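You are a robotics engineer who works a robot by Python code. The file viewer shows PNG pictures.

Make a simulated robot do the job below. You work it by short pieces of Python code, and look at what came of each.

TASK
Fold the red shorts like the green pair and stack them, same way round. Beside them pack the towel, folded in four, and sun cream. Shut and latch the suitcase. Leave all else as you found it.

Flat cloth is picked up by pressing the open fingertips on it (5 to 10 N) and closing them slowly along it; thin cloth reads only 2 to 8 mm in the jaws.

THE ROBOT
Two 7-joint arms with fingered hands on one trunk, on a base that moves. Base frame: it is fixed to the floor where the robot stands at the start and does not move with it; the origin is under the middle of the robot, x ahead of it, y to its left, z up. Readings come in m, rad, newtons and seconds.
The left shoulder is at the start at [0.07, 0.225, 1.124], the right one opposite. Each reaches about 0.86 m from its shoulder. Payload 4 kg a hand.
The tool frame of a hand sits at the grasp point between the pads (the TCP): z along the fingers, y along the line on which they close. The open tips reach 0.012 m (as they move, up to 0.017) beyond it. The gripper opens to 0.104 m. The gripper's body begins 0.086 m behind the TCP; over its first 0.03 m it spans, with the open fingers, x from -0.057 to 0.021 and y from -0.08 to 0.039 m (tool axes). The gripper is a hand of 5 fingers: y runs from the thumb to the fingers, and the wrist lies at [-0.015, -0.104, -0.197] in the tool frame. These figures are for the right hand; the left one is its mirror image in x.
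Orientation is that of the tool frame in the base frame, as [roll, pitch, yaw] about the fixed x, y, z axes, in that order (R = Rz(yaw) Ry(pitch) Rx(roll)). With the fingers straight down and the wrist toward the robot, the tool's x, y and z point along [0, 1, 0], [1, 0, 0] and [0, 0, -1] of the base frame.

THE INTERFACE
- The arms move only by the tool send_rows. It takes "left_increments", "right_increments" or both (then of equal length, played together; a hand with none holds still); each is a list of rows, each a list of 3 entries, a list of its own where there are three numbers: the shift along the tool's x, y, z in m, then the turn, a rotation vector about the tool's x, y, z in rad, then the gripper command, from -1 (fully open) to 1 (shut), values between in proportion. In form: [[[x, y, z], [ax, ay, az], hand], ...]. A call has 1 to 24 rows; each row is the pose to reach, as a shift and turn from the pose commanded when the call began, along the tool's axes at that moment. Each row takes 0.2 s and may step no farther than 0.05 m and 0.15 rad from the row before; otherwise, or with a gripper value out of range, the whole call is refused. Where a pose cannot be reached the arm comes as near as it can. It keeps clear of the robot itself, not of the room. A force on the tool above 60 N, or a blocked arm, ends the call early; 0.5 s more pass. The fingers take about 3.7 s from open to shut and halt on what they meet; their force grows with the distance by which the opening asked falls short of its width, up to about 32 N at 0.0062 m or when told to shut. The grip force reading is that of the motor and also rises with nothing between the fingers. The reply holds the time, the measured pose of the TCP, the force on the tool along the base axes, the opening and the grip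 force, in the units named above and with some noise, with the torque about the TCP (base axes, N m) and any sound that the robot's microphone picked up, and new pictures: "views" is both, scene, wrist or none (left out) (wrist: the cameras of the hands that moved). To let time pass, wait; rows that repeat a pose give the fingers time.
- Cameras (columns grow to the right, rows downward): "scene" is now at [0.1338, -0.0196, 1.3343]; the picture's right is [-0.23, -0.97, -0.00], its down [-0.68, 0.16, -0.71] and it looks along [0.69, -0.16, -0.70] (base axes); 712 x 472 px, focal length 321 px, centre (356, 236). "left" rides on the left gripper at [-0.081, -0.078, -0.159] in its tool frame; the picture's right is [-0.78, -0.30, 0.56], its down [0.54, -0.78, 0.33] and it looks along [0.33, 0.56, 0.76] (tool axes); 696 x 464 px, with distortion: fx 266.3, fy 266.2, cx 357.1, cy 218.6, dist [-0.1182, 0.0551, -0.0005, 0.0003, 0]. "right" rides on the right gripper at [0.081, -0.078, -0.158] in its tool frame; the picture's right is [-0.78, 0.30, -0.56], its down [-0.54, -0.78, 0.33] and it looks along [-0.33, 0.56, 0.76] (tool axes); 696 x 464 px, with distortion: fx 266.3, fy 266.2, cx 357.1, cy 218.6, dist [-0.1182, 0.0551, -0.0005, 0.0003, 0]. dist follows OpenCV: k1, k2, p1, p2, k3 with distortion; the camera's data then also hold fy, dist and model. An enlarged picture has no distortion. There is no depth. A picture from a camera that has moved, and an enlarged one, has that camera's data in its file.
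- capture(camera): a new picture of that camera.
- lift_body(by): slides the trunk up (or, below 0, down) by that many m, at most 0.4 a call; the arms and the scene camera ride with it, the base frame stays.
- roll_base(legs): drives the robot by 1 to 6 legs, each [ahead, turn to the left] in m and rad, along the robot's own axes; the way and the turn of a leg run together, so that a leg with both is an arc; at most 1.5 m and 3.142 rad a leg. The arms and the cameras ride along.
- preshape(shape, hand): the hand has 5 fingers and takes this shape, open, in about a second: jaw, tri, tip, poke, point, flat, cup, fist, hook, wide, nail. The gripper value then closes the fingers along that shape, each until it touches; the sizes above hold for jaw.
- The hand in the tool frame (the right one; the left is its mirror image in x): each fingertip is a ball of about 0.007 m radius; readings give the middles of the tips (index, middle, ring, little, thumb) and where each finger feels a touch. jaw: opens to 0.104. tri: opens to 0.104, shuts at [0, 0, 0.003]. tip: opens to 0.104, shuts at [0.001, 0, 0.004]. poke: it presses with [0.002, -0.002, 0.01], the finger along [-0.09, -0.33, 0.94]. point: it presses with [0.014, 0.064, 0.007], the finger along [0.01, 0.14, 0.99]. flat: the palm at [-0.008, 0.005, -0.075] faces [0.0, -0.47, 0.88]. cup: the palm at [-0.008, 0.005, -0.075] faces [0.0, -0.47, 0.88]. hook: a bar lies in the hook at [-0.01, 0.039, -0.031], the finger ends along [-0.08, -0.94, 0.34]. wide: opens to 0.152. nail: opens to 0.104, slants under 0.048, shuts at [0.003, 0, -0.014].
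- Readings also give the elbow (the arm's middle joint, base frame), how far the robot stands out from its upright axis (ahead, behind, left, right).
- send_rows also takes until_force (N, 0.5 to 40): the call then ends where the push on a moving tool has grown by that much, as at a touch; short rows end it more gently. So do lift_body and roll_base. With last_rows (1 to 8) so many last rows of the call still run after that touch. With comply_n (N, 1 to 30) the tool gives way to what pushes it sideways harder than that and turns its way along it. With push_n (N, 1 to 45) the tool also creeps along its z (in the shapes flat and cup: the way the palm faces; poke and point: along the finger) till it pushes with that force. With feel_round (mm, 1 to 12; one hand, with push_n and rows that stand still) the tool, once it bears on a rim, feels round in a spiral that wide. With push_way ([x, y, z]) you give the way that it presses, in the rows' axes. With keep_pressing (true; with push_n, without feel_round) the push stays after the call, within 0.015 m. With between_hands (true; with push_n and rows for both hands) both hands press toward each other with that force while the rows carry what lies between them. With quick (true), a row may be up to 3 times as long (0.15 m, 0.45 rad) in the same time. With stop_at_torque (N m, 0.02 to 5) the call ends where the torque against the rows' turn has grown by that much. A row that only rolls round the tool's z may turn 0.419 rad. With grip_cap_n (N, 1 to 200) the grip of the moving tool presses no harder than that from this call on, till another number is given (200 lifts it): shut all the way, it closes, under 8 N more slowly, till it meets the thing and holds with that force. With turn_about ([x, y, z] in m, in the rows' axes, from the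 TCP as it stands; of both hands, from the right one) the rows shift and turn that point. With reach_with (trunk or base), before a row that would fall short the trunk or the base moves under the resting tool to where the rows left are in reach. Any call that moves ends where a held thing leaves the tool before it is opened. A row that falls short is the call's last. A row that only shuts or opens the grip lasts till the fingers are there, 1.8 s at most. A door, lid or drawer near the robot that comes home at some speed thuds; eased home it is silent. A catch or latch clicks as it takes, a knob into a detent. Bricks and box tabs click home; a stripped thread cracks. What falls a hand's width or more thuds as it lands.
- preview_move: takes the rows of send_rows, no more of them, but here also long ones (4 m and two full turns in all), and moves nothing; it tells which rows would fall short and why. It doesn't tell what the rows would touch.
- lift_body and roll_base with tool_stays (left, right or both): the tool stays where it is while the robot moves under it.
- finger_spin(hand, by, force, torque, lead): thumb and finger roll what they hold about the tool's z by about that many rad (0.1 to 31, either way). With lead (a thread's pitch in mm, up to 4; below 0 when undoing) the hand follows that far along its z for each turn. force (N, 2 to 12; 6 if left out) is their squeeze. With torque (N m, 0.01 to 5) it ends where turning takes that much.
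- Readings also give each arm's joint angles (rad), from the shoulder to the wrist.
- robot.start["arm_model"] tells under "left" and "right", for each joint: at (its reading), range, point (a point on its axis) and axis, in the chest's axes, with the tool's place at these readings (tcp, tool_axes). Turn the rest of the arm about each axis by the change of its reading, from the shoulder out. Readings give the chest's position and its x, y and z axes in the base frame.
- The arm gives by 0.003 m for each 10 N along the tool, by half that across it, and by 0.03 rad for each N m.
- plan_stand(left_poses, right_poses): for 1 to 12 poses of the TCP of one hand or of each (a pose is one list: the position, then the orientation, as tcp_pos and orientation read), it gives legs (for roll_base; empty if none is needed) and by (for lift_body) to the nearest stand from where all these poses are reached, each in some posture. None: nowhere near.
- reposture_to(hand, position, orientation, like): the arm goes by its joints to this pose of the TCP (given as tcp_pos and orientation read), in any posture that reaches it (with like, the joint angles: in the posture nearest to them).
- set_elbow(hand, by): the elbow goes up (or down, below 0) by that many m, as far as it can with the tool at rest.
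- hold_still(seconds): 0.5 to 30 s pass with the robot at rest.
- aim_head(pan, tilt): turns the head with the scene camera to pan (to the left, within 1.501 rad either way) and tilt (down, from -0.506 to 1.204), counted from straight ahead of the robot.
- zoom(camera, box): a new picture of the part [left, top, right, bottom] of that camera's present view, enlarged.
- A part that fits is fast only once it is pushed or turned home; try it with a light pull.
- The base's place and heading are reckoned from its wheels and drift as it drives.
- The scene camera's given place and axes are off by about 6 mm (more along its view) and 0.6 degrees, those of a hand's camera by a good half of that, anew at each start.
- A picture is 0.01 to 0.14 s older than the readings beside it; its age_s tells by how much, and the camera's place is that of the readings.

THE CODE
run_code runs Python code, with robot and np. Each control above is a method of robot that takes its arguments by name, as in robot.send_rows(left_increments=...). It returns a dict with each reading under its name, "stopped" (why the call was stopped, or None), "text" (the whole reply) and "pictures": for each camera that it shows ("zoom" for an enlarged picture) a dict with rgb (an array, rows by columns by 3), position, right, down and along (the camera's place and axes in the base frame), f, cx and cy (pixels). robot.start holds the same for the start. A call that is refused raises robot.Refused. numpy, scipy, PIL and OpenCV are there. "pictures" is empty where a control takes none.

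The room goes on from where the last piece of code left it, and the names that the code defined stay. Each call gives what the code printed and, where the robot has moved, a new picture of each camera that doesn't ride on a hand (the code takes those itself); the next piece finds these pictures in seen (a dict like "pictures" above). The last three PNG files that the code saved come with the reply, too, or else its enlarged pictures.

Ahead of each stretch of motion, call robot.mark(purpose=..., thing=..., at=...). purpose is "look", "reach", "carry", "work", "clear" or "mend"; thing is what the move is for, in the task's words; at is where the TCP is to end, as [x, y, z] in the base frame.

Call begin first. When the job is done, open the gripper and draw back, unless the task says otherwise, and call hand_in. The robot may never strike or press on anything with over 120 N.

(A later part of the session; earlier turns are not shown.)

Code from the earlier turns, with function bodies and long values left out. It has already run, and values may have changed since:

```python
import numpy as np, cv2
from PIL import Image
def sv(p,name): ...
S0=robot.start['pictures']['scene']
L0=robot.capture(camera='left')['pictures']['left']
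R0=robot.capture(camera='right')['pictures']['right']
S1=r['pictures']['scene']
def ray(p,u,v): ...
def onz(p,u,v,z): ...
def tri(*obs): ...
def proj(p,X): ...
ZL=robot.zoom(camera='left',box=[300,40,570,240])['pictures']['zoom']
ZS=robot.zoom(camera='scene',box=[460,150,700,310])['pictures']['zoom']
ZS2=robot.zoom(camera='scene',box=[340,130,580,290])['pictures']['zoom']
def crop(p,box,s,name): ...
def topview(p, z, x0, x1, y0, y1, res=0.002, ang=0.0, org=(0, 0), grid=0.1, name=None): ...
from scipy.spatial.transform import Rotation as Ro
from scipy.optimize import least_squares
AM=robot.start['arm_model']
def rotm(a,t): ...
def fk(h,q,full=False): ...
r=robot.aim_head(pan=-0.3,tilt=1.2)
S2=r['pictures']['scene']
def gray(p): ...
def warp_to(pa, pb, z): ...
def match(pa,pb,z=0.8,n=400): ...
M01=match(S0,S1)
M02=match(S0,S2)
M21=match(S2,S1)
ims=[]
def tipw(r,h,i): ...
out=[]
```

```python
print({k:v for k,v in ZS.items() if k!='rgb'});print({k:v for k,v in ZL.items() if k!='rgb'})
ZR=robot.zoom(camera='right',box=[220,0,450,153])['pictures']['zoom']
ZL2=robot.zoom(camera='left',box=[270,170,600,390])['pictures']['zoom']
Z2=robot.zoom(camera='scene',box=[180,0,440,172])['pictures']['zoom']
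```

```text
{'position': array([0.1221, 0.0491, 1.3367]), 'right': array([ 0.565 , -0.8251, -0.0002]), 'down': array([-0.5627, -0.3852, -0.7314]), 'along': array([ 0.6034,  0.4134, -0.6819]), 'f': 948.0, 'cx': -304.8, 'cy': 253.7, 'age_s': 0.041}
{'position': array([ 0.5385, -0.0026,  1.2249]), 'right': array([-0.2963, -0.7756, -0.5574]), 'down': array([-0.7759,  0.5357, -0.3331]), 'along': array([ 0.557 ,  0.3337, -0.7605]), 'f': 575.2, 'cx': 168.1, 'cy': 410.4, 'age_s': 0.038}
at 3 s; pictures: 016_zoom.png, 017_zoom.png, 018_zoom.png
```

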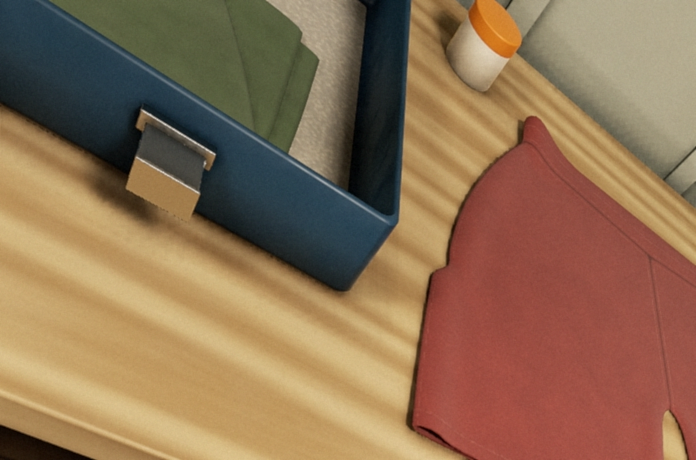

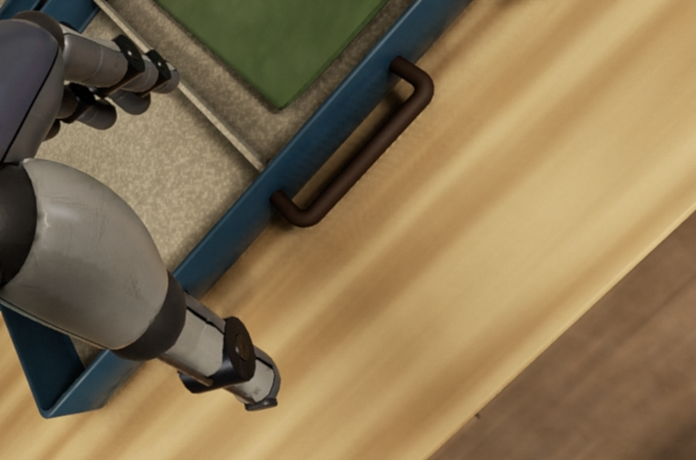

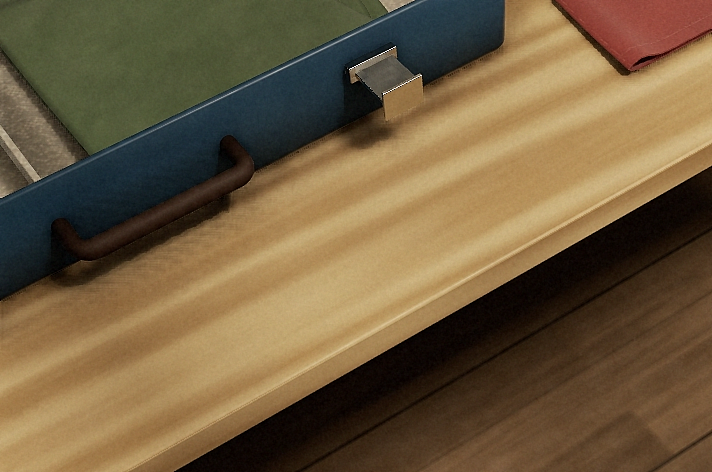

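```python
def mkzoom(p,box):
    s=min(712/(box[2]-box[0]),472/(box[3]-box[1]));q=dict(p);q['f']=p['f']*s
    q['cx']=(p['cx']-(box[0]+box[2])/2)*s+356;q['cy']=(p['cy']-(box[1]+box[3])/2)*s+236;return q
ZA=mkzoom(S0,[170,100,400,260]);ZB=mkzoom(S0,[330,70,590,240])
for p in (S0,S1,S2,ZA,ZB,ZS,ZS2,Z2): p['cam']='scene'
for p in (L0,ZL,ZL2): p['cam']='left'
for p in (R0,ZR): p['cam']='right'
OBS={
'gfl':[(ZS,95,97),(ZL,121,288),(ZS2,449,155)],
'gwr':[(ZS,302,122),(ZL,233,146),(ZA,357,167),(ZS2,656,182)],
'gho':[(ZS,461,199),(ZL,371,73),(ZA,489,176),(ZR,319,59)],
'ghi':[(ZS,437,186),(ZL,347,84),(ZA,467,173),(ZR,302,34)],
'lipTR':[(ZS,511,397),(ZL,628,207),(ZA,575,302),(ZR,199,193),(Z2,422,75)],
'lipTL':[(ZS,447,386),(ZL,583,256),(ZA,538,317),(ZR,136,157),(Z2,383,94)],
'plTR':[(ZS,495,354),(ZL,566,182),(ZA,553,278),(ZR,215,154),(Z2,396,47)],
'plTL':[(ZS,424,343),(ZL,517,233),(ZA,510,293),(ZR,141,109),(Z2,349,69)],
'div':[(ZS,53,50),(ZL,66,290),(ZA,118,195),(ZS2,408,109)],
'hgL':[(ZS,308,41),(ZL,170,98),(ZA,321,97)],
'hgR':[(ZS,388,50),(ZL,213,42),(ZA,381,83)],
'floorFR':[(ZS,468,126),(ZL,303,20),(ZA,466,120)],
'hdR':[(ZS,247,325),(ZL,404,371),(ZA,394,350),(ZL2,398,66),(Z2,229,144),(ZS2,600,384)],
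'hdL':[(ZS,47,291),(ZA,225,415),(ZL2,279,199),(Z2,61,227),(ZS2,401,350)],
'rhemL':[(ZB,257,364),(ZR,412,427),(Z2,630,70)],
'rwaistL':[(ZB,97,150),(ZR,528,118),(ZS,692,143)],
'rcrotch':[(ZB,353,206),(ZR,668,411)],
'rseam':[(ZB,235,139),(ZR,650,257)],
'rnotch':[(ZB,163,271),(ZR,447,267)],
'jartop':[(ZB,41,125),(ZA,533,44),(ZS,620,79),(ZR,500,20)],
'caseFRb':[(ZB,148,341),(ZA,649,274),(ZS,634,420),(ZR,345,290),(Z2,503,44)],
'caseFLt':[(ZS2,65,254),(ZL2,45,417)],
}
CAL={c:np.zeros(6) for c in('scene','left','right')}
def cor(p,c=None):
    c=CAL[p['cam']] if c is None else c
    R=np.stack([p['right'],p['down'],p['along']],1);R2=R@Ro.from_rotvec(c[:3]).as_matrix()
    q=dict(p);q['position']=p['position']+R@c[3:];q['right'],q['down'],q['along']=R2.T;q['cam0']=p['cam'];q.pop('cam');return q
def ba(OBS,extra=None,verbose=True):
    names=list(OBS);X0=[tri(*OBS[n])[0] for n in names]
    for i,n in enumerate(names):
        if n[0]=='#': X0[i]=onz(*OBS[n][0],0.8 if onz(*OBS[n][0],0.8)[0]>0.62 else 0.0)
    cams=['scene','left','right']
    sig=np.array([.006,.006,.006,.0035,.0035,.006]+[.0035]*3+[.002,.002,.003]+[.0035]*3+[.002,.002,.003])
    def f(x):
        C={c:x[6*i:6*i+6] for i,c in enumerate(cams)};X=x[18:].reshape(-1,3);r=[];cache={}
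        for n,P in zip(names,X):
            for p,u,v in OBS[n]:
                if id(p) not in cache: cache[id(p)]=cor(p,C[p['cam']])
                r+=list((proj(cache[id(p)],P)[0][0]-[u,v])/(1.5 if p['f']>400 else 0.8))
        if extra: r+=list(extra(C,dict(zip(names,X))))
        return np.r_[r,x[:18]/sig]
    s=least_squares(f,np.r_[np.zeros(18),np.ravel(X0)],loss='soft_l1',x_scale=0.01)
    C={c:s.x[6*i:6*i+6] for i,c in enumerate(cams)};X=dict(zip(names,s.x[18:].reshape(-1,3)))
    cov=np.linalg.pinv(s.jac.T@s.jac);sd=np.sqrt(np.diag(cov))
    if verbose:
        for i,c in enumerate(cams): print(c,C[c],sd[6*i:6*i+6])
        for i,n in enumerate(names):
            if n[0]!='#': print(n,X[n],sd[18+3*i:21+3*i],[round(float(np.linalg.norm(proj(cor(p,C[p['cam']]),X[n])[0][0]-[u,v])),1) for p,u,v in OBS[n]])
    return C,X
OBS['fl1']=[(S0,265,429),(S1,382,407),(S2,267,273)]
OBS['fl2']=[(S0,245,373),(S1,394,351),(S2,240,229)]
OBS['foot']=[(S0,512,292),(S2,497,138)]
OBS['footL']=[(S1,241,382),(S2,137,380)]
OBS['towelNR']=[(S1,277,265),(S2,12,265),(S0,3,411)]
def extra(C,X):
    r=[X[n][2]/0.005 for n in('fl1','fl2','foot','footL')]
    zs=np.array([X[n][2] for n in('rhemL','rwaistL','rcrotch','rseam','rnotch','towelNR')]);r+=list((zs-zs.mean())/0.004)
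    return r
C,X=ba(OBS,extra);CAL.update(C)
```

```text
scene [ 0.0118 -0.0039  0.0096 -0.0012 -0.0049 -0.0082] [0.0018 0.0017 0.0012 0.0014 0.0017 0.0014]
left [ 0.      0.0002  0.0009 -0.0004 -0.0004 -0.0019] [0.0025 0.0027 0.0024 0.0016 0.0017 0.0026]
right [-0.0021 -0.0017 -0.003  -0.0014  0.0006  0.001 ] [0.003  0.0028 0.0032 0.0019 0.0017 0.0027]
gfl [1.0103 0.1759 0.8188] [0.0088 0.0028 0.0059] [0.5, 0.1, 0.5]
gwr [ 1.0742 -0.0036  0.8182] [0.0117 0.002  0.0071] [0.9, 0.2, 0.7, 0.1]
gho [ 1.0325 -0.1409  0.8116] [0.0068 0.0021 0.0044] [1.9, 1.2, 0.8, 0.1]
ghi [ 1.0397 -0.1203  0.8135] [0.0067 0.002  0.0044] [0.9, 0.5, 1.6, 0.7]
lipTR [ 0.7398 -0.1652  0.8565] [0.0036 0.0016 0.0034] [0.5, 0.5, 0.4, 0.1, 0.5]
lipTL [ 0.7293 -0.1314  0.8553] [0.0035 0.0016 0.0033] [1.1, 1.4, 0.4, 1.0, 1.6]
plTR [ 0.7798 -0.1557  0.8545] [0.0039 0.0017 0.0034] [0.8, 0.1, 0.8, 0.3, 0.8]
plTL [ 0.7664 -0.115   0.8547] [0.0038 0.0016 0.0034] [0.9, 2.4, 0.4, 0.9, 0.3]
div [1.0512 0.2353 0.8328] [0.0096 0.0034 0.0058] [0.5, 0.3, 0.1, 0.5]
hgL [1.1347 0.021  0.8713] [0.016  0.0021 0.0082] [0.9, 0.1, 0.9]
hgR [ 1.1628 -0.0459  0.868 ] [0.0184 0.0024 0.0091] [0.3, 0.2, 0.6]
floorFR [ 1.182  -0.1393  0.8034] [0.0198 0.0036 0.011 ] [2.0, 1.2, 1.8]
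hdR [ 0.7323 -0.0117  0.8416] [0.0037 0.0015 0.0036] [0.7, 0.3, 0.5, 0.7, 0.7, 0.6]
hdL [0.6874 0.1195 0.8416] [0.0037 0.0017 0.0038] [0.7, 0.7, 1.1, 1.2, 0.7]
rhemL [ 0.758  -0.3482  0.8083] [0.0071 0.0034 0.0063] [1.3, 1.0, 0.2]
rwaistL [ 1.2511 -0.3135  0.8124] [0.0128 0.0038 0.0062] [0.5, 1.2, 1.2]
rcrotch [ 1.0271 -0.5831  0.8077] [0.0132 0.008  0.0076] [1.2, 0.9]
rseam [ 1.2485 -0.5136  0.8079] [0.0157 0.0066 0.0072] [0.6, 0.5]
rnotch [ 0.9507 -0.3154  0.8029] [0.0123 0.0033 0.008 ] [1.8, 1.3]
jartop [ 1.2477 -0.2359  0.8563] [0.0108 0.0029 0.005 ] [1.0, 0.6, 0.5, 0.1]
caseFRb [ 0.8267 -0.2587  0.8063] [0.0064 0.0026 0.0052] [1.7, 0.2, 0.5, 1.9, 1.6]
caseFLt [0.6115 0.3733 0.8717] [0.0032 0.0033 0.0038] [0.4, 0.4]
fl1 [ 0.5669  0.2426 -0.0004] [0.0031 0.0027 0.005 ] [0.6, 0.7, 0.3]
fl2 [ 0.7998  0.3171 -0.0002] [0.004  0.0031 0.005 ] [0.3, 1.0, 0.4]
foot [ 0.9022 -0.9982 -0.0001] [0.0058 0.0063 0.005 ] [0.6, 0.5]
footL [0.3151 0.7903 0.0001] [0.0058 0.0049 0.005 ] [2.8, 2.3]
towelNR [0.4248 0.4801 0.8083] [0.0042 0.0065 0.0073] [0.3, 0.5, 0.2]
at 3 s; pictures: none, as the robot has not moved
```

```python
e=[onz(cor(S2),*q,0.80) for q in [(0,298),(520,14)]]
e2=[onz(cor(Z2),*q,0.80) for q in [(130,470),(711,148)]]
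print(e,e2)
for a,b in (e,e2,(X['caseFLt'],X['caseFRb']),(X['hdL'],X['hdR'])): print(np.arctan2((b-a)[0],-(b-a)[1]))
TH=0.315
def toT(P):
    P=np.array(P,float);c,s=np.cos(TH),np.sin(TH);Q=P.copy();Q[...,0]=c*P[...,0]+s*P[...,1];Q[...,1]=-s*P[...,0]+c*P[...,1];return Q
def frT(P):
    P=np.array(P,float);c,s=np.cos(TH),np.sin(TH);Q=P.copy();Q[...,0]=c*P[...,0]-s*P[...,1];Q[...,1]=s*P[...,0]+c*P[...,1];return Q
for n in X: print(n,toT(X[n]))
print(toT(e),toT(e2))
topview(cor(ZB),0.807,0.45,1.25,-1.35,-0.45,res=0.001,ang=TH,name='a.png',grid=0.05);
topview(cor(ZL),0.817,0.65,1.15,-0.6,0.0,res=0.0007,ang=TH,name='b.png',grid=0.05);
topview(cor(S1),0.872,0.45,1.25,-0.65,0.75,res=0.0014,ang=TH,name='c.png',grid=0.1);
```

```text
[array([0.3762, 0.5029, 0.8   ]), array([ 0.7253, -0.6147,  0.8   ])] [array([0.5017, 0.1154, 0.8   ]), array([ 0.6624, -0.3828,  0.8   ])]
0.3028150054059451
0.3119868544448285
0.32826482127790374
0.33005211813828456
gfl [ 1.0151 -0.1458  0.8188]
gwr [ 1.0202 -0.3362  0.8182]
gho [ 0.9381 -0.4539  0.8116]
ghi [ 0.9513 -0.4365  0.8135]
lipTR [ 0.6523 -0.3863  0.8565]
lipTL [ 0.6527 -0.3509  0.8553]
plTR [ 0.6932 -0.3896  0.8545]
plTL [ 0.693  -0.3468  0.8547]
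div [ 1.0723 -0.102   0.8328]
hgL [ 1.0853 -0.3315  0.8713]
hgR [ 1.0914 -0.4039  0.868 ]
floorFR [ 1.0807 -0.4986  0.8034]
hdR [ 0.6927 -0.238   0.8416]
hdL [ 0.6906 -0.0993  0.8416]
rhemL [ 0.6128 -0.5659  0.8083]
rwaistL [ 1.0924 -0.6857  0.8124]
rcrotch [ 0.7959 -0.8726  0.8077]
rseam [ 1.028  -0.8751  0.8079]
rnotch [ 0.8062 -0.5944  0.8029]
jartop [ 1.1132 -0.6108  0.8563]
caseFRb [ 0.7059 -0.5021  0.8063]
caseFLt [0.697  0.1655 0.8717]
fl1 [ 0.6142  0.055  -0.0004]
fl2 [ 0.8587  0.0536 -0.0002]
foot [ 0.5485 -1.2286 -0.0001]
footL [0.5445 0.6537 0.0001]
towelNR [0.5527 0.3248 0.8083]
[[ 0.5135  0.3616  0.8   ]
 [ 0.4992 -0.8092  0.8   ]] [[ 0.5128 -0.0457  0.8   ]
 [ 0.5112 -0.5692  0.8   ]]
at 3 s; pictures: a.png, b.png, c.png
```

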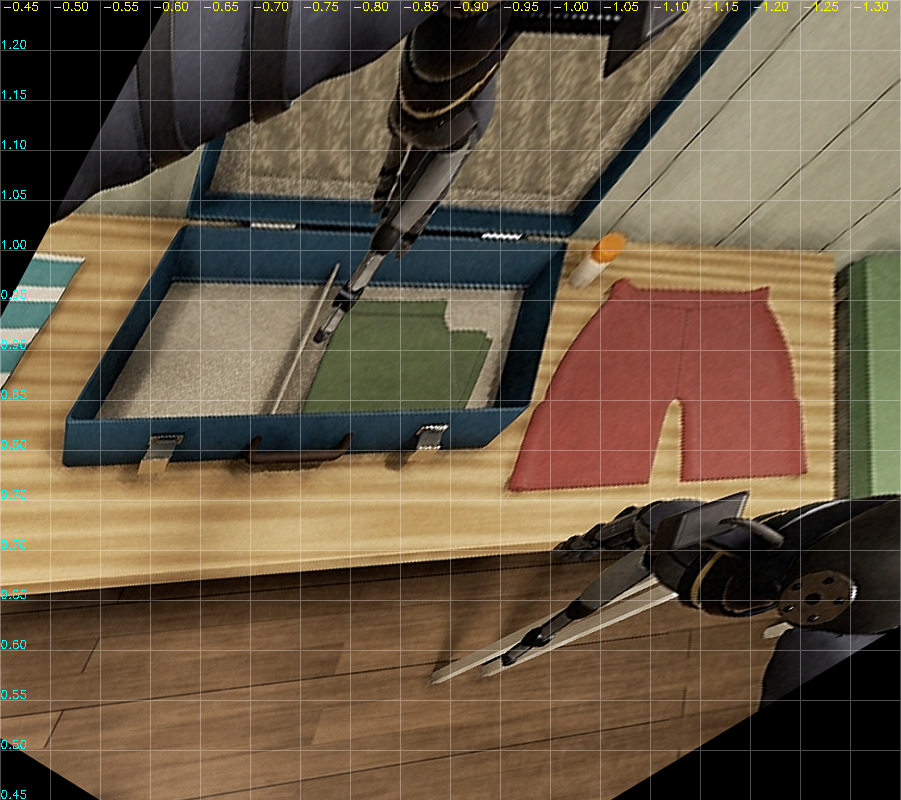

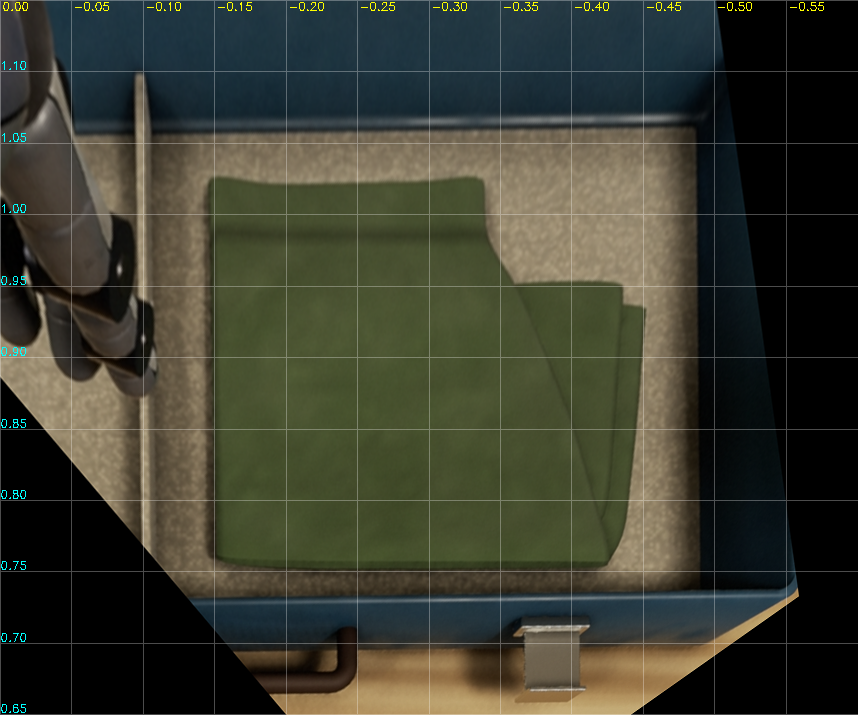

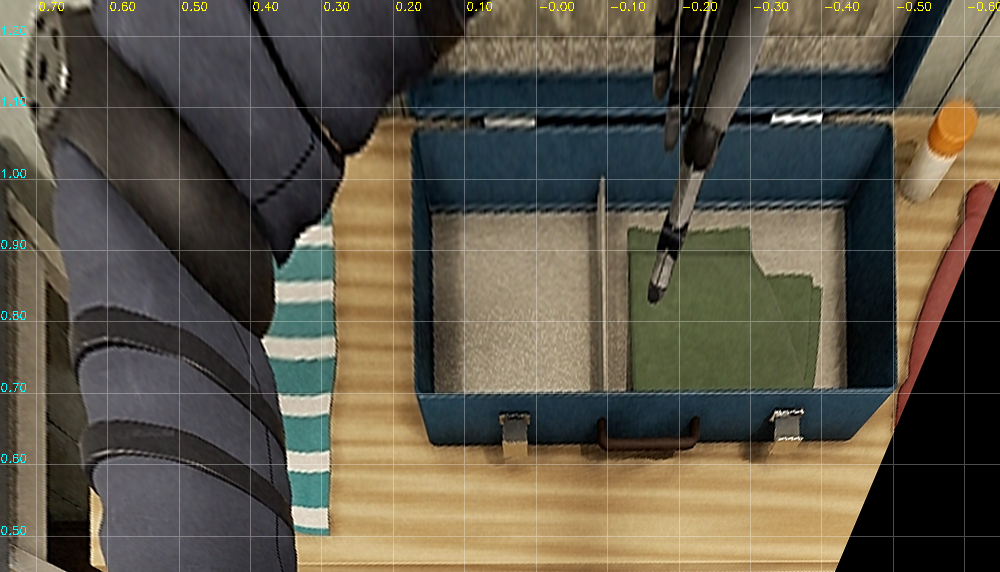

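```python
R00=np.array([[0,1,0],[1,0,0],[0,0,-1.]])
def Rz(a): return rotm([0,0,1],a)
def HR(yaw=0,pitch=0,roll=0):
    d=np.pi/180;return Rz(yaw*d)@rotm([0,1,0],-pitch*d)@rotm([1,0,0],-roll*d)@R00
LO=np.array(AM['left']['range'])[:,0];HI=np.array(AM['left']['range'])[:,1]
def ik(h,P,R,q0,it=60,qn=None):
    q=np.array(q0,float)
    for i in range(it):
        p,Rt,pts,axs=fk(h,q,True)
        e=np.r_[P-p,0.3*Ro.from_matrix(R@Rt.T).as_rotvec()]
        if np.linalg.norm(e)<2e-4 and i>4: break
        J=np.vstack([np.cross(axs,p-pts).T,0.3*axs.T])
        Ji=J.T@np.linalg.inv(J@J.T+1e-4*np.eye(6))
        g=0.15*(np.exp(-(q-LO)/0.25)-np.exp(-(HI-q)/0.25))
        dq=Ji@e+((np.eye(7)-Ji@J)@g if i<it-10 else 0)
        dq*=min(1,0.3/(np.abs(dq).max()+1e-9));q=np.clip(q+dq,LO+0.02,HI-0.02)
    return q,np.linalg.norm(e)
def caps(h,q):
    p,R,pts,axs=fk(h,q,True);s=1 if h=='right' else -1
    cam=p+R@np.array([s*0.081,-0.078,-0.165])
    return [(pts[1],pts[3],0.058),(pts[3],pts[5],0.048),(pts[5],p+R@np.array([-s*0.017,-0.02,-0.08]),0.048),(p+R@np.array([-s*0.015,0,-0.07]),p+R@np.array([-s*.01,0,-0.02]),0.035),(cam,cam,0.03)]
def segd(a,b,c,d):
    t=np.linspace(0,1,9)[:,None];A=a+(b-a)*t;B=c+(d-c)*t;return np.linalg.norm(A[:,None]-B[None],axis=2).min()
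def boxd(a,b,lo,hi):
    A=a+(b-a)*np.linspace(0,1,9)[:,None];return np.linalg.norm(np.maximum(0,np.maximum(lo-A,A-hi)),axis=1).min()
def clear(ql,qr):
    A=caps('left',ql);B=caps('right',qr)
    d=min(segd(a[0],a[1],b[0],b[1])-a[2]-b[2] for a in A for b in B)
    c=min(min(boxd(a[0],a[1],np.array([-.1,-.16,-.35]),np.array([.13,.16,.08])),boxd(a[0],a[1],np.array([-.05,-.09,.08]),np.array([.16,.09,.3])))-a[2] for a in A[1:]+B[1:])
    return d,c
def to_chest(st,P,R):
    Q=Rz(-np.radians(st[2]));return Q@(np.array(P)-[st[0],st[1],st[3]]),Q@R
def sim(st,path,q0,verbose=False):
    q=dict(q0);out=[]
    for k,w in enumerate(path):
        es=[];ds=[]
        for h in('left','right'):
            if h in w:
                P,R=to_chest(st,*w[h]);q[h],e=ik(h,P,R,q[h],it=80 if k==0 else 30);es.append(e)
            pts=fk(h,q[h],True)[2];ds.append(np.linalg.norm(pts[5]-pts[1]))
        lim=min(min((q[h]-LO).min(),(HI-q[h]).min()) for h in q)
        out.append([max(es),max(ds),lim,*clear(q['left'],q['right'])])
        if verbose: print(k,np.round(out[-1],3),np.round(q['left'],2),np.round(q['right'],2))
    o=np.array(out);return np.r_[o[:,:2].max(0),o[:,2:].min(0)],q
Q0={h:np.array(robot.start[h+'_joint angles']) for h in('left','right')}
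def fold1(n=7,yl=-10,pl=25,rl=-35,rr=-45):
    P=[]
    for t in np.linspace(0,1,n):
        a=np.pi*t;s=(1-np.cos(a))/2
        P.append({'left':([1.035,-0.874+0.175*np.cos(a),0.815+0.11*np.sin(a)],HR(yl*s,pl*s,rl*s)),'right':([0.665,-0.874+0.29*np.cos(a),0.815+0.17*np.sin(a)],HR(0,0,rr*s))})
    return P
import time,itertools
t0=time.time();res=[]
for st in itertools.product([0.2,0.26],[-0.75,-0.85,-0.95],[-45,-30,-15],[1.12,1.22]):
    m,_=sim(st,fold1(),Q0);res.append((st,m));print(st,np.round(m,3))
print(time.time()-t0)
```

```text
(0.2, -0.75, -45, 1.12) [0.321 0.637 0.02  0.038 0.114]
(0.2, -0.75, -45, 1.22) [0.315 0.641 0.02  0.036 0.069]
(0.2, -0.75, -30, 1.12) [0.198 0.637 0.02  0.017 0.137]
(0.2, -0.75, -30, 1.22) [0.202 0.641 0.02  0.018 0.115]
(0.2, -0.75, -15, 1.12) [ 0.202  0.641  0.02  -0.063  0.147]
(0.2, -0.75, -15, 1.22) [ 0.223  0.641  0.02  -0.062  0.147]
(0.2, -0.85, -45, 1.12) [0.47  0.616 0.02  0.092 0.054]
(0.2, -0.85, -45, 1.22) [0.469 0.641 0.02  0.08  0.008]
(0.2, -0.85, -30, 1.12) [0.37  0.641 0.02  0.024 0.129]
(0.2, -0.85, -30, 1.22) [0.378 0.641 0.02  0.014 0.089]
(0.2, -0.85, -15, 1.12) [ 0.238  0.641  0.02  -0.035  0.14 ]
(0.2, -0.85, -15, 1.22) [ 0.258  0.641  0.02  -0.038  0.128]
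(0.2, -0.95, -45, 1.12) [ 0.626  0.572  0.02   0.091 -0.043]
(0.2, -0.95, -45, 1.22) [ 0.623  0.602  0.02   0.078 -0.048]
(0.2, -0.95, -30, 1.12) [0.534 0.614 0.02  0.07  0.117]
(0.2, -0.95, -30, 1.22) [0.545 0.641 0.02  0.052 0.059]
(0.2, -0.95, -15, 1.12) [0.421 0.641 0.02  0.005 0.148]
(0.2, -0.95, -15, 1.22) [ 0.447  0.641  0.02  -0.021  0.117]
(0.26, -0.75, -45, 1.12) [0.268 0.641 0.02  0.    0.048]
(0.26, -0.75, -45, 1.22) [0.255 0.639 0.02  0.015 0.016]
(0.26, -0.75, -30, 1.12) [0.164 0.637 0.02  0.011 0.082]
(0.26, -0.75, -30, 1.22) [0.15  0.641 0.02  0.038 0.074]
(0.26, -0.75, -15, 1.12) [ 0.187  0.641  0.02  -0.049  0.087]
(0.26, -0.75, -15, 1.22) [ 0.214  0.641  0.02  -0.     0.087]
(0.26, -0.85, -45, 1.12) [ 0.425  0.574  0.02   0.07  -0.01 ]
(0.26, -0.85, -45, 1.22) [ 0.417  0.616  0.02   0.073 -0.042]
(0.26, -0.85, -30, 1.12) [0.336 0.632 0.02  0.005 0.073]
(0.26, -0.85, -30, 1.22) [0.333 0.641 0.02  0.001 0.063]
(0.26, -0.85, -15, 1.12) [0.218 0.637 0.02  0.007 0.085]
(0.26, -0.85, -15, 1.22) [ 0.22   0.641  0.02  -0.004  0.095]
(0.26, -0.95, -45, 1.12) [ 0.586  0.558  0.02   0.031 -0.048]
(0.26, -0.95, -45, 1.22) [ 0.576  0.585  0.02   0.019 -0.048]
(0.26, -0.95, -30, 1.12) [0.503 0.569 0.02  0.06  0.076]
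(0.26, -0.95, -30, 1.22) [0.507 0.61  0.02  0.047 0.025]
(0.26, -0.95, -15, 1.12) [0.399 0.627 0.02  0.019 0.091]
(0.26, -0.95, -15, 1.22) [0.413 0.641 0.02  0.    0.095]
3.385197162628174
at 3 s; pictures: none, as the robot has not moved
```

```python
sim((0.2,-0.8,-30,1.15),fold1(),Q0,True)
QN={'left':np.array([1.0,0.6,-0.7,1.3,0.6,-0.6,0.5]),'right':np.array([0.6,0.8,-0.5,1.8,1.0,-1.0,0.6])}
print();sim((0.2,-0.8,-30,1.15),fold1(),QN,True)
for st in itertools.product([0.2,0.26],[-0.7,-0.8,-0.9],[-45,-30,-15,0],[1.12,1.22]):
    m,_=sim(st,fold1(),QN);print(st,np.round(m,3))
```

```text
0 [0.286 0.576 0.02  0.162 0.137] [ 1.17  0.92 -1.3   1.03  0.93 -0.9   0.82] [ 0.97 -0.38 -1.68  1.09 -2.73  1.49 -1.8 ]
1 [0.201 0.563 0.02  0.069 0.177] [ 1.26  0.91 -1.31  1.12  0.88 -1.04  0.85] [ 1.32 -0.38 -1.61  1.26 -2.42  1.47 -1.71]
2 [ 0.     0.561  0.087 -0.001  0.129] [ 1.35  0.78 -1.36  1.14  0.72 -1.18  0.92] [ 1.44 -0.31 -1.47  1.57 -2.29  1.4  -1.72]
3 [0.    0.583 0.582 0.107 0.191] [ 1.41  0.52 -1.44  0.99  0.54 -1.26  0.99] [ 1.39  0.18 -1.36  1.85 -2.14  1.2  -1.86]
4 [0.    0.629 0.481 0.11  0.231] [ 1.4   0.13 -1.53  0.52  0.39 -1.18  1.01] [ 1.26  0.58 -1.27  1.8  -1.81  0.9  -2.29]
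5 [0.041 0.641 0.02  0.115 0.202] [ 1.32 -0.19 -1.63  0.05  0.3  -1.03  1.08] [ 1.08  0.7  -1.18  1.53 -1.39  0.82 -2.87]
6 [0.071 0.641 0.02  0.133 0.192] [ 1.24 -0.21 -1.7   0.05  0.25 -1.04  1.19] [ 0.74  0.51 -0.72  1.25 -1.53  1.05 -2.98]

0 [0.286 0.576 0.02  0.13  0.106] [ 0.87  0.79 -0.65  1.03  0.63 -1.07  0.61] [ 0.8  -0.38 -1.57  1.09  0.21 -1.53  1.2 ]
1 [0.204 0.563 0.02  0.045 0.171] [ 0.96  0.78 -0.68  1.12  0.58 -1.2   0.64] [ 1.2  -0.38 -1.54  1.26  0.59 -1.53  1.35]
2 [0.    0.561 0.069 0.007 0.129] [ 1.08  0.66 -0.78  1.14  0.41 -1.31  0.7 ] [ 1.31 -0.33 -1.38  1.57  0.74 -1.49  1.33]
3 [0.    0.583 0.543 0.089 0.191] [ 1.19  0.44 -0.93  0.99  0.19 -1.34  0.77] [ 1.26  0.14 -1.22  1.85  0.92 -1.32  1.19]
4 [0.    0.629 0.481 0.103 0.224] [ 1.29  0.1  -1.07  0.52 -0.01 -1.2   0.89] [ 1.11  0.53 -1.08  1.8   1.26 -1.04  0.8 ]
5 [0.041 0.641 0.02  0.117 0.204] [ 1.31 -0.19 -1.18  0.05 -0.14 -1.03  1.05] [ 0.97  0.65 -1.    1.53  1.64 -0.92  0.28]
6 [0.072 0.641 0.02  0.138 0.194] [ 1.23 -0.21 -1.23  0.05 -0.21 -1.04  1.16] [ 0.84  0.59 -0.95  1.25  1.8  -0.91 -0.08]
(0.2, -0.7, -45, 1.12) [0.245 0.641 0.02  0.042 0.107]
(0.2, -0.7, -45, 1.22) [0.231 0.641 0.02  0.02  0.034]
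(0.2, -0.7, -30, 1.12) [ 0.128  0.641  0.02  -0.042  0.13 ]
(0.2, -0.7, -30, 1.22) [ 0.155  0.641  0.02  -0.044  0.093]
(0.2, -0.7, -15, 1.12) [ 0.261  0.641  0.085 -0.056  0.122]
(0.2, -0.7, -15, 1.22) [ 0.276  0.637  0.104 -0.01   0.077]
(0.2, -0.7, 0, 1.12) [ 0.501  0.637  0.021 -0.082  0.133]
(0.2, -0.7, 0, 1.22) [ 0.504  0.637  0.105 -0.03   0.084]
(0.2, -0.8, -45, 1.12) [0.394 0.641 0.02  0.085 0.004]
(0.2, -0.8, -45, 1.22) [ 0.373  0.641  0.02   0.065 -0.048]
(0.2, -0.8, -30, 1.12) [0.287 0.641 0.02  0.022 0.128]
(0.2, -0.8, -30, 1.22) [ 0.288  0.641  0.02  -0.015  0.059]
(0.2, -0.8, -15, 1.12) [ 0.147  0.641  0.02  -0.062  0.143]
(0.2, -0.8, -15, 1.22) [ 0.162  0.641  0.02  -0.043  0.111]
(0.2, -0.8, 0, 1.12) [ 0.376  0.637  0.027 -0.063  0.126]
(0.2, -0.8, 0, 1.22) [ 0.359  0.636  0.049 -0.037  0.086]
(0.2, -0.9, -45, 1.12) [ 0.508  0.587  0.02   0.08  -0.048]
(0.2, -0.9, -45, 1.22) [ 0.499  0.627  0.02   0.051 -0.048]
(0.2, -0.9, -30, 1.12) [0.458 0.641 0.02  0.08  0.085]
(0.2, -0.9, -30, 1.22) [0.456 0.641 0.02  0.052 0.011]
(0.2, -0.9, -15, 1.12) [ 0.334  0.641  0.02  -0.015  0.138]
(0.2, -0.9, -15, 1.22) [ 0.355  0.64   0.02  -0.058  0.098]
(0.2, -0.9, 0, 1.12) [ 0.234  0.641  0.02  -0.097  0.156]
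(0.2, -0.9, 0, 1.22) [ 0.246  0.641  0.02  -0.065  0.134]
(0.26, -0.7, -45, 1.12) [0.186 0.64  0.02  0.034 0.031]
(0.26, -0.7, -45, 1.22) [ 0.145  0.639  0.02   0.028 -0.015]
(0.26, -0.7, -30, 1.12) [ 0.092  0.64   0.02  -0.047  0.062]
(0.26, -0.7, -30, 1.22) [ 0.123  0.637  0.02  -0.032  0.045]
(0.26, -0.7, -15, 1.12) [ 0.277  0.64   0.021 -0.048  0.087]
(0.26, -0.7, -15, 1.22) [ 0.272  0.641  0.02  -0.04   0.049]
(0.26, -0.7, 0, 1.12) [ 0.513  0.641  0.02  -0.047  0.1  ]
(0.26, -0.7, 0, 1.22) [ 0.486  0.636  0.02  -0.013  0.056]
(0.26, -0.8, -45, 1.12) [ 0.325  0.609  0.02   0.043 -0.048]
(0.26, -0.8, -45, 1.22) [ 0.289  0.64   0.02   0.033 -0.048]
(0.26, -0.8, -30, 1.12) [0.25  0.641 0.02  0.017 0.074]
(0.26, -0.8, -30, 1.22) [ 0.226  0.637  0.02  -0.006  0.007]
(0.26, -0.8, -15, 1.12) [ 0.157  0.64   0.02  -0.044  0.086]
(0.26, -0.8, -15, 1.22) [ 0.161  0.637  0.02  -0.053  0.077]
(0.26, -0.8, 0, 1.12) [ 0.345  0.641  0.02  -0.067  0.1  ]
(0.26, -0.8, 0, 1.22) [ 1.469  0.641  0.02   0.023 -0.04 ]
(0.26, -0.9, -45, 1.12) [ 0.418  0.57   0.02   0.048 -0.048]
(0.26, -0.9, -45, 1.22) [ 0.415  0.598  0.02   0.037 -0.048]
(0.26, -0.9, -30, 1.12) [ 0.416  0.599  0.02   0.063 -0.008]
(0.26, -0.9, -30, 1.22) [ 0.397  0.638  0.02   0.035 -0.048]
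(0.26, -0.9, -15, 1.12) [0.312 0.641 0.02  0.005 0.086]
(0.26, -0.9, -15, 1.22) [ 0.316  0.637  0.02  -0.038  0.059]
(0.26, -0.9, 0, 1.12) [ 0.256  0.64   0.02  -0.044  0.098]
(0.26, -0.9, 0, 1.22) [ 0.22   0.641  0.02  -0.054  0.113]
at 3 s; pictures: none, as the robot has not moved
```

```python
def HA(yaw=0,al=0,pitch=0):
    d=np.pi/180;return rotm([1,0,0],al*d)@Rz(yaw*d)@rotm([0,1,0],-pitch*d)@R00
SEED={'left':[np.array(x) for x in([1.2,0.9,-1.3,1.1,0.9,-0.9,0.8],[0.6,0.5,-0.5,1.4,0.6,-1.2,0.5],[1.5,0.6,-1.7,1.2,1,-0.8,1.0])],
      'right':[np.array(x) for x in([1.2,0.3,-1.2,1.5,0.9,-1.2,1.0],[0.6,0.5,-0.5,1.4,0.6,-1.2,0.5],[1.5,0.2,-1.7,1.2,1,-0.8,1.0])]}
def feas(st,w):
    S={}
    for h in w:
        P,R=to_chest(st,*w[h]);S[h]=[]
        for q0 in SEED[h]:
            q,e=ik(h,P,R,q0,it=40)
            pts=fk(h,q,True)[2]
            if e<1e-3: S[h].append((q,0.641-np.linalg.norm(pts[5]-pts[1]),min((q-LO).min(),(HI-q).min())))
        if not S[h]: return None
    best=None
    for a in S['left']:
        for b in S['right']:
            d,c=clear(a[0],b[0]);m=(min(a[1],b[1]),min(a[2],b[2]),d,c);sc=min(m[0]*2,m[1]/3,d,c)
            if best is None or sc>best[0]: best=(sc,m,a[0],b[0])
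    return best
t0=time.time()
def wstart(yl,yr): return {'left':([1.045,-0.705,0.815],HA(yl)),'right':([0.66,-0.59,0.815],HA(yr))}
def wend(yl,yr,al,ar,pl): return {'left':([1.045,-1.04,0.825],HA(yl,al,pl)),'right':([0.66,-1.155,0.825],HA(yr,ar))}
for nm,w in [('s0',wstart(0,0)),('s-15,30',wstart(-15,30)),('s-15,60',wstart(-15,60)),('e0',wend(-15,30,0,45,15)),('e30',wend(-15,30,30,45,15))]:
    res=[]
    for st in itertools.product([0.24,0.30],[-0.55,-0.62,-0.69,-0.76,-0.83],[-60,-45,-30,-15,0],[1.1,1.2]):
        b=feas(st,w)
        if b and b[0]>0: res.append((b[0],st,np.round(b[1],3)))
    res.sort(key=lambda x:-x[0]);print(nm,len(res))
    for x in res[:12]: print('  ',x[1:])
print(time.time()-t0)
```

```text
s0 26
   ((0.3, -0.55, -30, 1.1), array([0.079, 0.321, 0.067, 0.065]))
   ((0.3, -0.55, -30, 1.2), array([0.055, 0.443, 0.101, 0.065]))
   ((0.3, -0.62, -15, 1.2), array([0.03 , 0.319, 0.069, 0.065]))
   ((0.24, -0.62, -30, 1.2), array([0.036, 0.181, 0.065, 0.088]))
   ((0.3, -0.69, -15, 1.2), array([0.058, 0.157, 0.064, 0.047]))
   ((0.24, -0.55, -45, 1.2), array([0.058, 0.137, 0.089, 0.086]))
   ((0.3, -0.55, -45, 1.1), array([0.134, 0.141, 0.042, 0.042]))
   ((0.3, -0.55, -45, 1.2), array([0.108, 0.234, 0.113, 0.042]))
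   ((0.3, -0.76, 0, 1.2), array([0.02 , 0.218, 0.041, 0.078]))
   ((0.3, -0.62, -15, 1.1), array([0.053, 0.148, 0.04 , 0.065]))
   ((0.24, -0.55, -30, 1.1), array([0.028, 0.245, 0.038, 0.099]))
   ((0.3, -0.55, -15, 1.1), array([0.018, 0.19 , 0.047, 0.083]))
s-15,30 41
   ((0.24, -0.62, -30, 1.2), array([0.039, 0.297, 0.117, 0.09 ]))
   ((0.24, -0.55, -45, 1.2), array([0.063, 0.217, 0.128, 0.081]))
   ((0.24, -0.55, -45, 1.1), array([0.087, 0.204, 0.075, 0.081]))
   ((0.3, -0.62, -15, 1.1), array([0.058, 0.28 , 0.074, 0.068]))
   ((0.3, -0.62, -15, 1.2), array([0.035, 0.528, 0.113, 0.068]))
   ((0.24, -0.55, -30, 1.1), array([0.034, 0.475, 0.09 , 0.115]))
   ((0.24, -0.62, -30, 1.1), array([0.062, 0.251, 0.066, 0.09 ]))
   ((0.3, -0.55, -30, 1.1), array([0.086, 0.396, 0.108, 0.063]))
   ((0.3, -0.55, -30, 1.2), array([0.062, 0.568, 0.15 , 0.063]))
   ((0.3, -0.69, -15, 1.2), array([0.06 , 0.372, 0.097, 0.056]))
   ((0.3, -0.83, 0, 1.2), array([0.03 , 0.174, 0.055, 0.1  ]))
   ((0.3, -0.69, -15, 1.1), array([0.084, 0.294, 0.054, 0.056]))
s-15,60 43
   ((0.24, -0.62, -30, 1.1), array([0.062, 0.319, 0.111, 0.108]))
   ((0.3, -0.55, -30, 1.1), array([0.086, 0.47 , 0.159, 0.091]))
   ((0.3, -0.55, -30, 1.2), array([0.062, 0.596, 0.166, 0.091]))
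   ((0.3, -0.62, -15, 1.1), array([0.058, 0.455, 0.125, 0.082]))
   ((0.24, -0.62, -30, 1.2), array([0.039, 0.318, 0.145, 0.108]))
   ((0.3, -0.62, -15, 1.2), array([0.035, 0.595, 0.136, 0.082]))
   ((0.24, -0.55, -30, 1.1), array([0.034, 0.501, 0.135, 0.143]))
   ((0.24, -0.55, -45, 1.1), array([0.087, 0.197, 0.124, 0.108]))
   ((0.3, -0.55, -45, 1.2), array([0.113, 0.208, 0.185, 0.065]))
   ((0.3, -0.55, -45, 1.1), array([0.14 , 0.236, 0.128, 0.065]))
   ((0.24, -0.55, -45, 1.2), array([0.063, 0.191, 0.159, 0.108]))
   ((0.3, -0.69, -15, 1.1), array([0.084, 0.334, 0.087, 0.063]))
e0 22
   ((0.3, -0.83, -45, 1.1), array([0.118, 0.821, 0.225, 0.214]))
   ((0.3, -0.83, -30, 1.1), array([0.096, 0.7  , 0.225, 0.261]))
   ((0.3, -0.83, -45, 1.2), array([0.075, 0.755, 0.225, 0.186]))
   ((0.3, -0.76, -45, 1.1), array([0.074, 0.499, 0.225, 0.181]))
   ((0.24, -0.83, -45, 1.1), array([0.072, 0.656, 0.225, 0.199]))
   ((0.3, -0.83, -30, 1.2), array([0.067, 0.665, 0.225, 0.239]))
   ((0.3, -0.83, -60, 1.1), array([0.06 , 0.493, 0.225, 0.199]))
   ((0.3, -0.76, -30, 1.1), array([0.053, 0.628, 0.225, 0.235]))
   ((0.24, -0.83, -30, 1.1), array([0.048, 0.758, 0.225, 0.245]))
   ((0.3, -0.83, -15, 1.1), array([0.036, 0.349, 0.225, 0.216]))
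   ((0.3, -0.76, -45, 1.2), array([0.035, 0.535, 0.225, 0.208]))
   ((0.24, -0.83, -45, 1.2), array([0.033, 0.543, 0.225, 0.173]))
e30 13
   ((0.3, -0.83, -45, 1.1), array([0.1  , 0.642, 0.192, 0.214]))
   ((0.3, -0.83, -45, 1.2), array([0.072, 0.642, 0.192, 0.186]))
   ((0.3, -0.83, -60, 1.1), array([0.06 , 0.481, 0.192, 0.199]))
   ((0.24, -0.83, -45, 1.1), array([0.055, 0.656, 0.192, 0.199]))
   ((0.3, -0.76, -45, 1.1), array([0.052, 0.68 , 0.192, 0.22 ]))
   ((0.3, -0.83, -30, 1.1), array([0.041, 0.582, 0.192, 0.234]))
   ((0.24, -0.83, -45, 1.2), array([0.029, 0.543, 0.192, 0.173]))
   ((0.3, -0.76, -45, 1.2), array([0.026, 0.665, 0.192, 0.193]))
   ((0.3, -0.83, -60, 1.2), array([0.021, 0.262, 0.192, 0.14 ]))
   ((0.3, -0.76, -60, 1.1), array([0.017, 0.288, 0.192, 0.181]))
   ((0.3, -0.83, -30, 1.2), array([0.016, 0.4  , 0.192, 0.19 ]))
   ((0.24, -0.83, -60, 1.1), array([0.014, 0.216, 0.192, 0.187]))
19.38937020301819
at 3 s; pictures: none, as the robot has not moved
```

```python
res=[]
for st in itertools.product([0.27,0.30],[-0.69,-0.73,-0.77,-0.81],[-35,-30,-25,-20,-15,-10],[1.1,1.16]):
    for yr in (45,70):
        a=feas(st,wstart(-15,yr))
        if not a: continue
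        for al in (0,20):
            b=feas(st,wend(-20,yr-20,al,40,20))
            if b: res.append((min(a[0],b[0]),st,yr,al,np.round(a[1],3),np.round(b[1],3)))
res.sort(key=lambda x:-x[0])
for x in res[:30]: print(x[1:])
```

```text
((0.3, -0.73, -25, 1.1), 70, 0, array([0.132, 0.154, 0.067, 0.042]), array([0.027, 0.424, 0.208, 0.216]))
((0.3, -0.77, -20, 1.1), 70, 0, array([0.122, 0.121, 0.054, 0.055]), array([0.033, 0.419, 0.208, 0.215]))
((0.3, -0.73, -25, 1.1), 45, 0, array([0.132, 0.116, 0.045, 0.051]), array([0.027, 0.424, 0.214, 0.216]))
((0.3, -0.69, -30, 1.1), 70, 0, array([0.14 , 0.143, 0.083, 0.037]), array([0.019, 0.325, 0.208, 0.196]))
((0.3, -0.69, -35, 1.16), 45, 0, array([0.142, 0.108, 0.089, 0.037]), array([0.024, 0.542, 0.214, 0.217]))
((0.3, -0.77, -20, 1.16), 70, 0, array([0.108, 0.132, 0.09 , 0.055]), array([0.018, 0.26 , 0.208, 0.178]))
((0.3, -0.81, -10, 1.1), 70, 0, array([0.09 , 0.175, 0.055, 0.079]), array([0.018, 0.166, 0.208, 0.208]))
((0.3, -0.81, -15, 1.16), 70, 0, array([0.096, 0.096, 0.075, 0.075]), array([0.022, 0.345, 0.208, 0.2  ]))
((0.3, -0.69, -30, 1.1), 45, 0, array([0.14 , 0.159, 0.048, 0.032]), array([0.019, 0.325, 0.214, 0.196]))
((0.3, -0.77, -20, 1.16), 45, 0, array([0.108, 0.094, 0.067, 0.072]), array([0.018, 0.26 , 0.214, 0.178]))
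((0.3, -0.81, -10, 1.1), 45, 0, array([0.09 , 0.111, 0.031, 0.093]), array([0.018, 0.125, 0.214, 0.208]))
((0.3, -0.69, -35, 1.16), 70, 0, array([0.142, 0.094, 0.114, 0.029]), array([0.017, 0.352, 0.208, 0.217]))
((0.3, -0.69, -35, 1.1), 70, 0, array([0.156, 0.101, 0.072, 0.029]), array([0.037, 0.433, 0.208, 0.231]))
((0.3, -0.81, -15, 1.1), 70, 0, array([0.109, 0.086, 0.037, 0.075]), array([0.038, 0.352, 0.208, 0.214]))
((0.3, -0.69, -35, 1.1), 45, 0, array([0.156, 0.083, 0.042, 0.037]), array([0.039, 0.609, 0.214, 0.231]))
((0.3, -0.73, -30, 1.16), 70, 0, array([0.135, 0.082, 0.101, 0.038]), array([0.032, 0.54 , 0.208, 0.216]))
((0.3, -0.77, -15, 1.1), 45, 0, array([0.103, 0.151, 0.04 , 0.071]), array([0.013, 0.223, 0.214, 0.207]))
((0.3, -0.77, -15, 1.1), 70, 0, array([0.103, 0.207, 0.07 , 0.061]), array([0.013, 0.223, 0.208, 0.207]))
((0.27, -0.81, -15, 1.1), 70, 0, array([0.079, 0.076, 0.034, 0.102]), array([0.014, 0.31 , 0.208, 0.209]))
((0.3, -0.77, -20, 1.1), 45, 0, array([0.122, 0.073, 0.038, 0.072]), array([0.033, 0.419, 0.214, 0.215]))
((0.3, -0.73, -25, 1.16), 45, 0, array([0.118, 0.139, 0.079, 0.051]), array([0.012, 0.341, 0.214, 0.202]))
((0.3, -0.73, -25, 1.16), 70, 0, array([0.118, 0.166, 0.105, 0.042]), array([0.012, 0.341, 0.208, 0.202]))
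((0.3, -0.73, -30, 1.1), 70, 0, array([0.149, 0.07 , 0.06 , 0.038]), array([0.047, 0.557, 0.208, 0.229]))
((0.3, -0.73, -30, 1.1), 70, 20, array([0.149, 0.07 , 0.06 , 0.038]), array([0.011, 0.35 , 0.186, 0.215]))
((0.27, -0.69, -35, 1.1), 70, 0, array([0.128, 0.065, 0.074, 0.059]), array([0.018, 0.341, 0.208, 0.227]))
((0.3, -0.73, -30, 1.16), 45, 0, array([0.135, 0.064, 0.08 , 0.058]), array([0.032, 0.54 , 0.214, 0.216]))
((0.27, -0.77, -20, 1.1), 45, 0, array([0.092, 0.068, 0.036, 0.096]), array([0.011, 0.315, 0.214, 0.21 ]))
((0.27, -0.77, -20, 1.1), 70, 0, array([0.092, 0.105, 0.052, 0.084]), array([0.011, 0.315, 0.208, 0.21 ]))
((0.27, -0.69, -35, 1.1), 45, 0, array([0.128, 0.059, 0.041, 0.061]), array([0.019, 0.539, 0.214, 0.227]))
((0.3, -0.81, -15, 1.16), 45, 0, array([0.096, 0.05 , 0.054, 0.083]), array([0.022, 0.345, 0.214, 0.2  ]))
at 3 s; pictures: none, as the robot has not moved
```

```python
import os,glob
print(sorted(glob.glob('*.png')))
ZB['rgb']=np.array(Image.open(glob.glob('*003_zoom.png')[0]).convert('RGB')) if glob.glob('*003_zoom.png') else None
a=topview(cor(R0),0.0,-1.0,1.2,-2.0,0.4,res=0.004,ang=TH,grid=0.2)
b=topview(cor(S2),0.0,-1.0,1.2,-2.0,0.4,res=0.004,ang=TH,grid=0.2)
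Image.fromarray(np.hstack([a,b])).save('a.png')
if ZB['rgb'] is not None: topview(cor(ZB),0.807,0.45,1.25,-1.35,-0.45,res=0.001,ang=TH,name='b.png',grid=0.05)
```

```text
['L0.png', 'R0.png', 'a.png', 'b.png', 'c.png']
at 3 s; pictures: a.png
```

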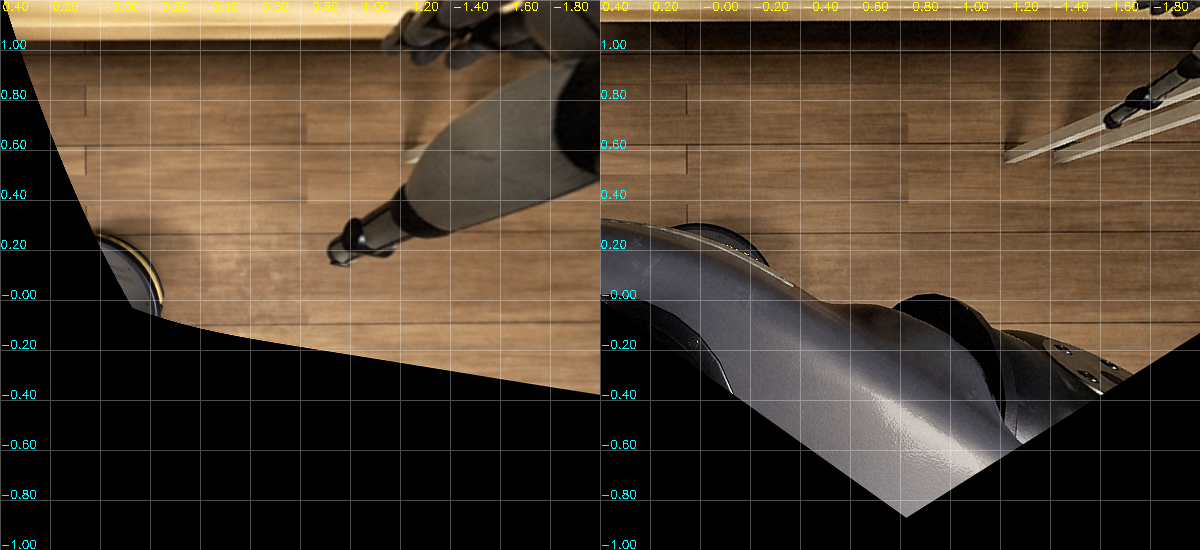

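```python
def head(pan,tilt):
    global LAST
    r=robot.aim_head(pan=pan,tilt=tilt);LAST=r;p=r['pictures']['scene'];p['cam']='scene';return p
def zoom(cam,box):
    p=robot.zoom(camera=cam,box=[int(round(b)) for b in box])['pictures']['zoom'];p['cam']=cam;return p
def cap(cam):
    p=robot.capture(camera=cam)['pictures'][cam];p['cam']=cam;return p
robot.mark(purpose='look',thing='red shorts and suitcase lid',at=[0.4284,-0.3389,0.9982])
S3=head(-0.15,0.5)
uv=proj(cor(S3),frT(np.array([[0.6,-0.55,.8],[0.6,-1.22,.8],[1.12,-0.6,.8],[1.12,-1.1,.8]])))[0];print(uv)
Z3=zoom('scene',[*(uv.min(0)-8),*(uv.max(0)+8)])
Z3b=zoom('scene',[130,40,400,220])
topview(cor(Z3),0.807,0.5,1.2,-1.3,-0.5,res=0.001,ang=TH,name='a.png',grid=0.05);sv(Z3b,'b.png')
```

```text
[[446.7625 312.2221]
 [600.2255 250.7243]
 [367.5619 228.5436]
 [464.2355 205.3565]]
at 5 s; pictures: scene, a.png, b.png
```

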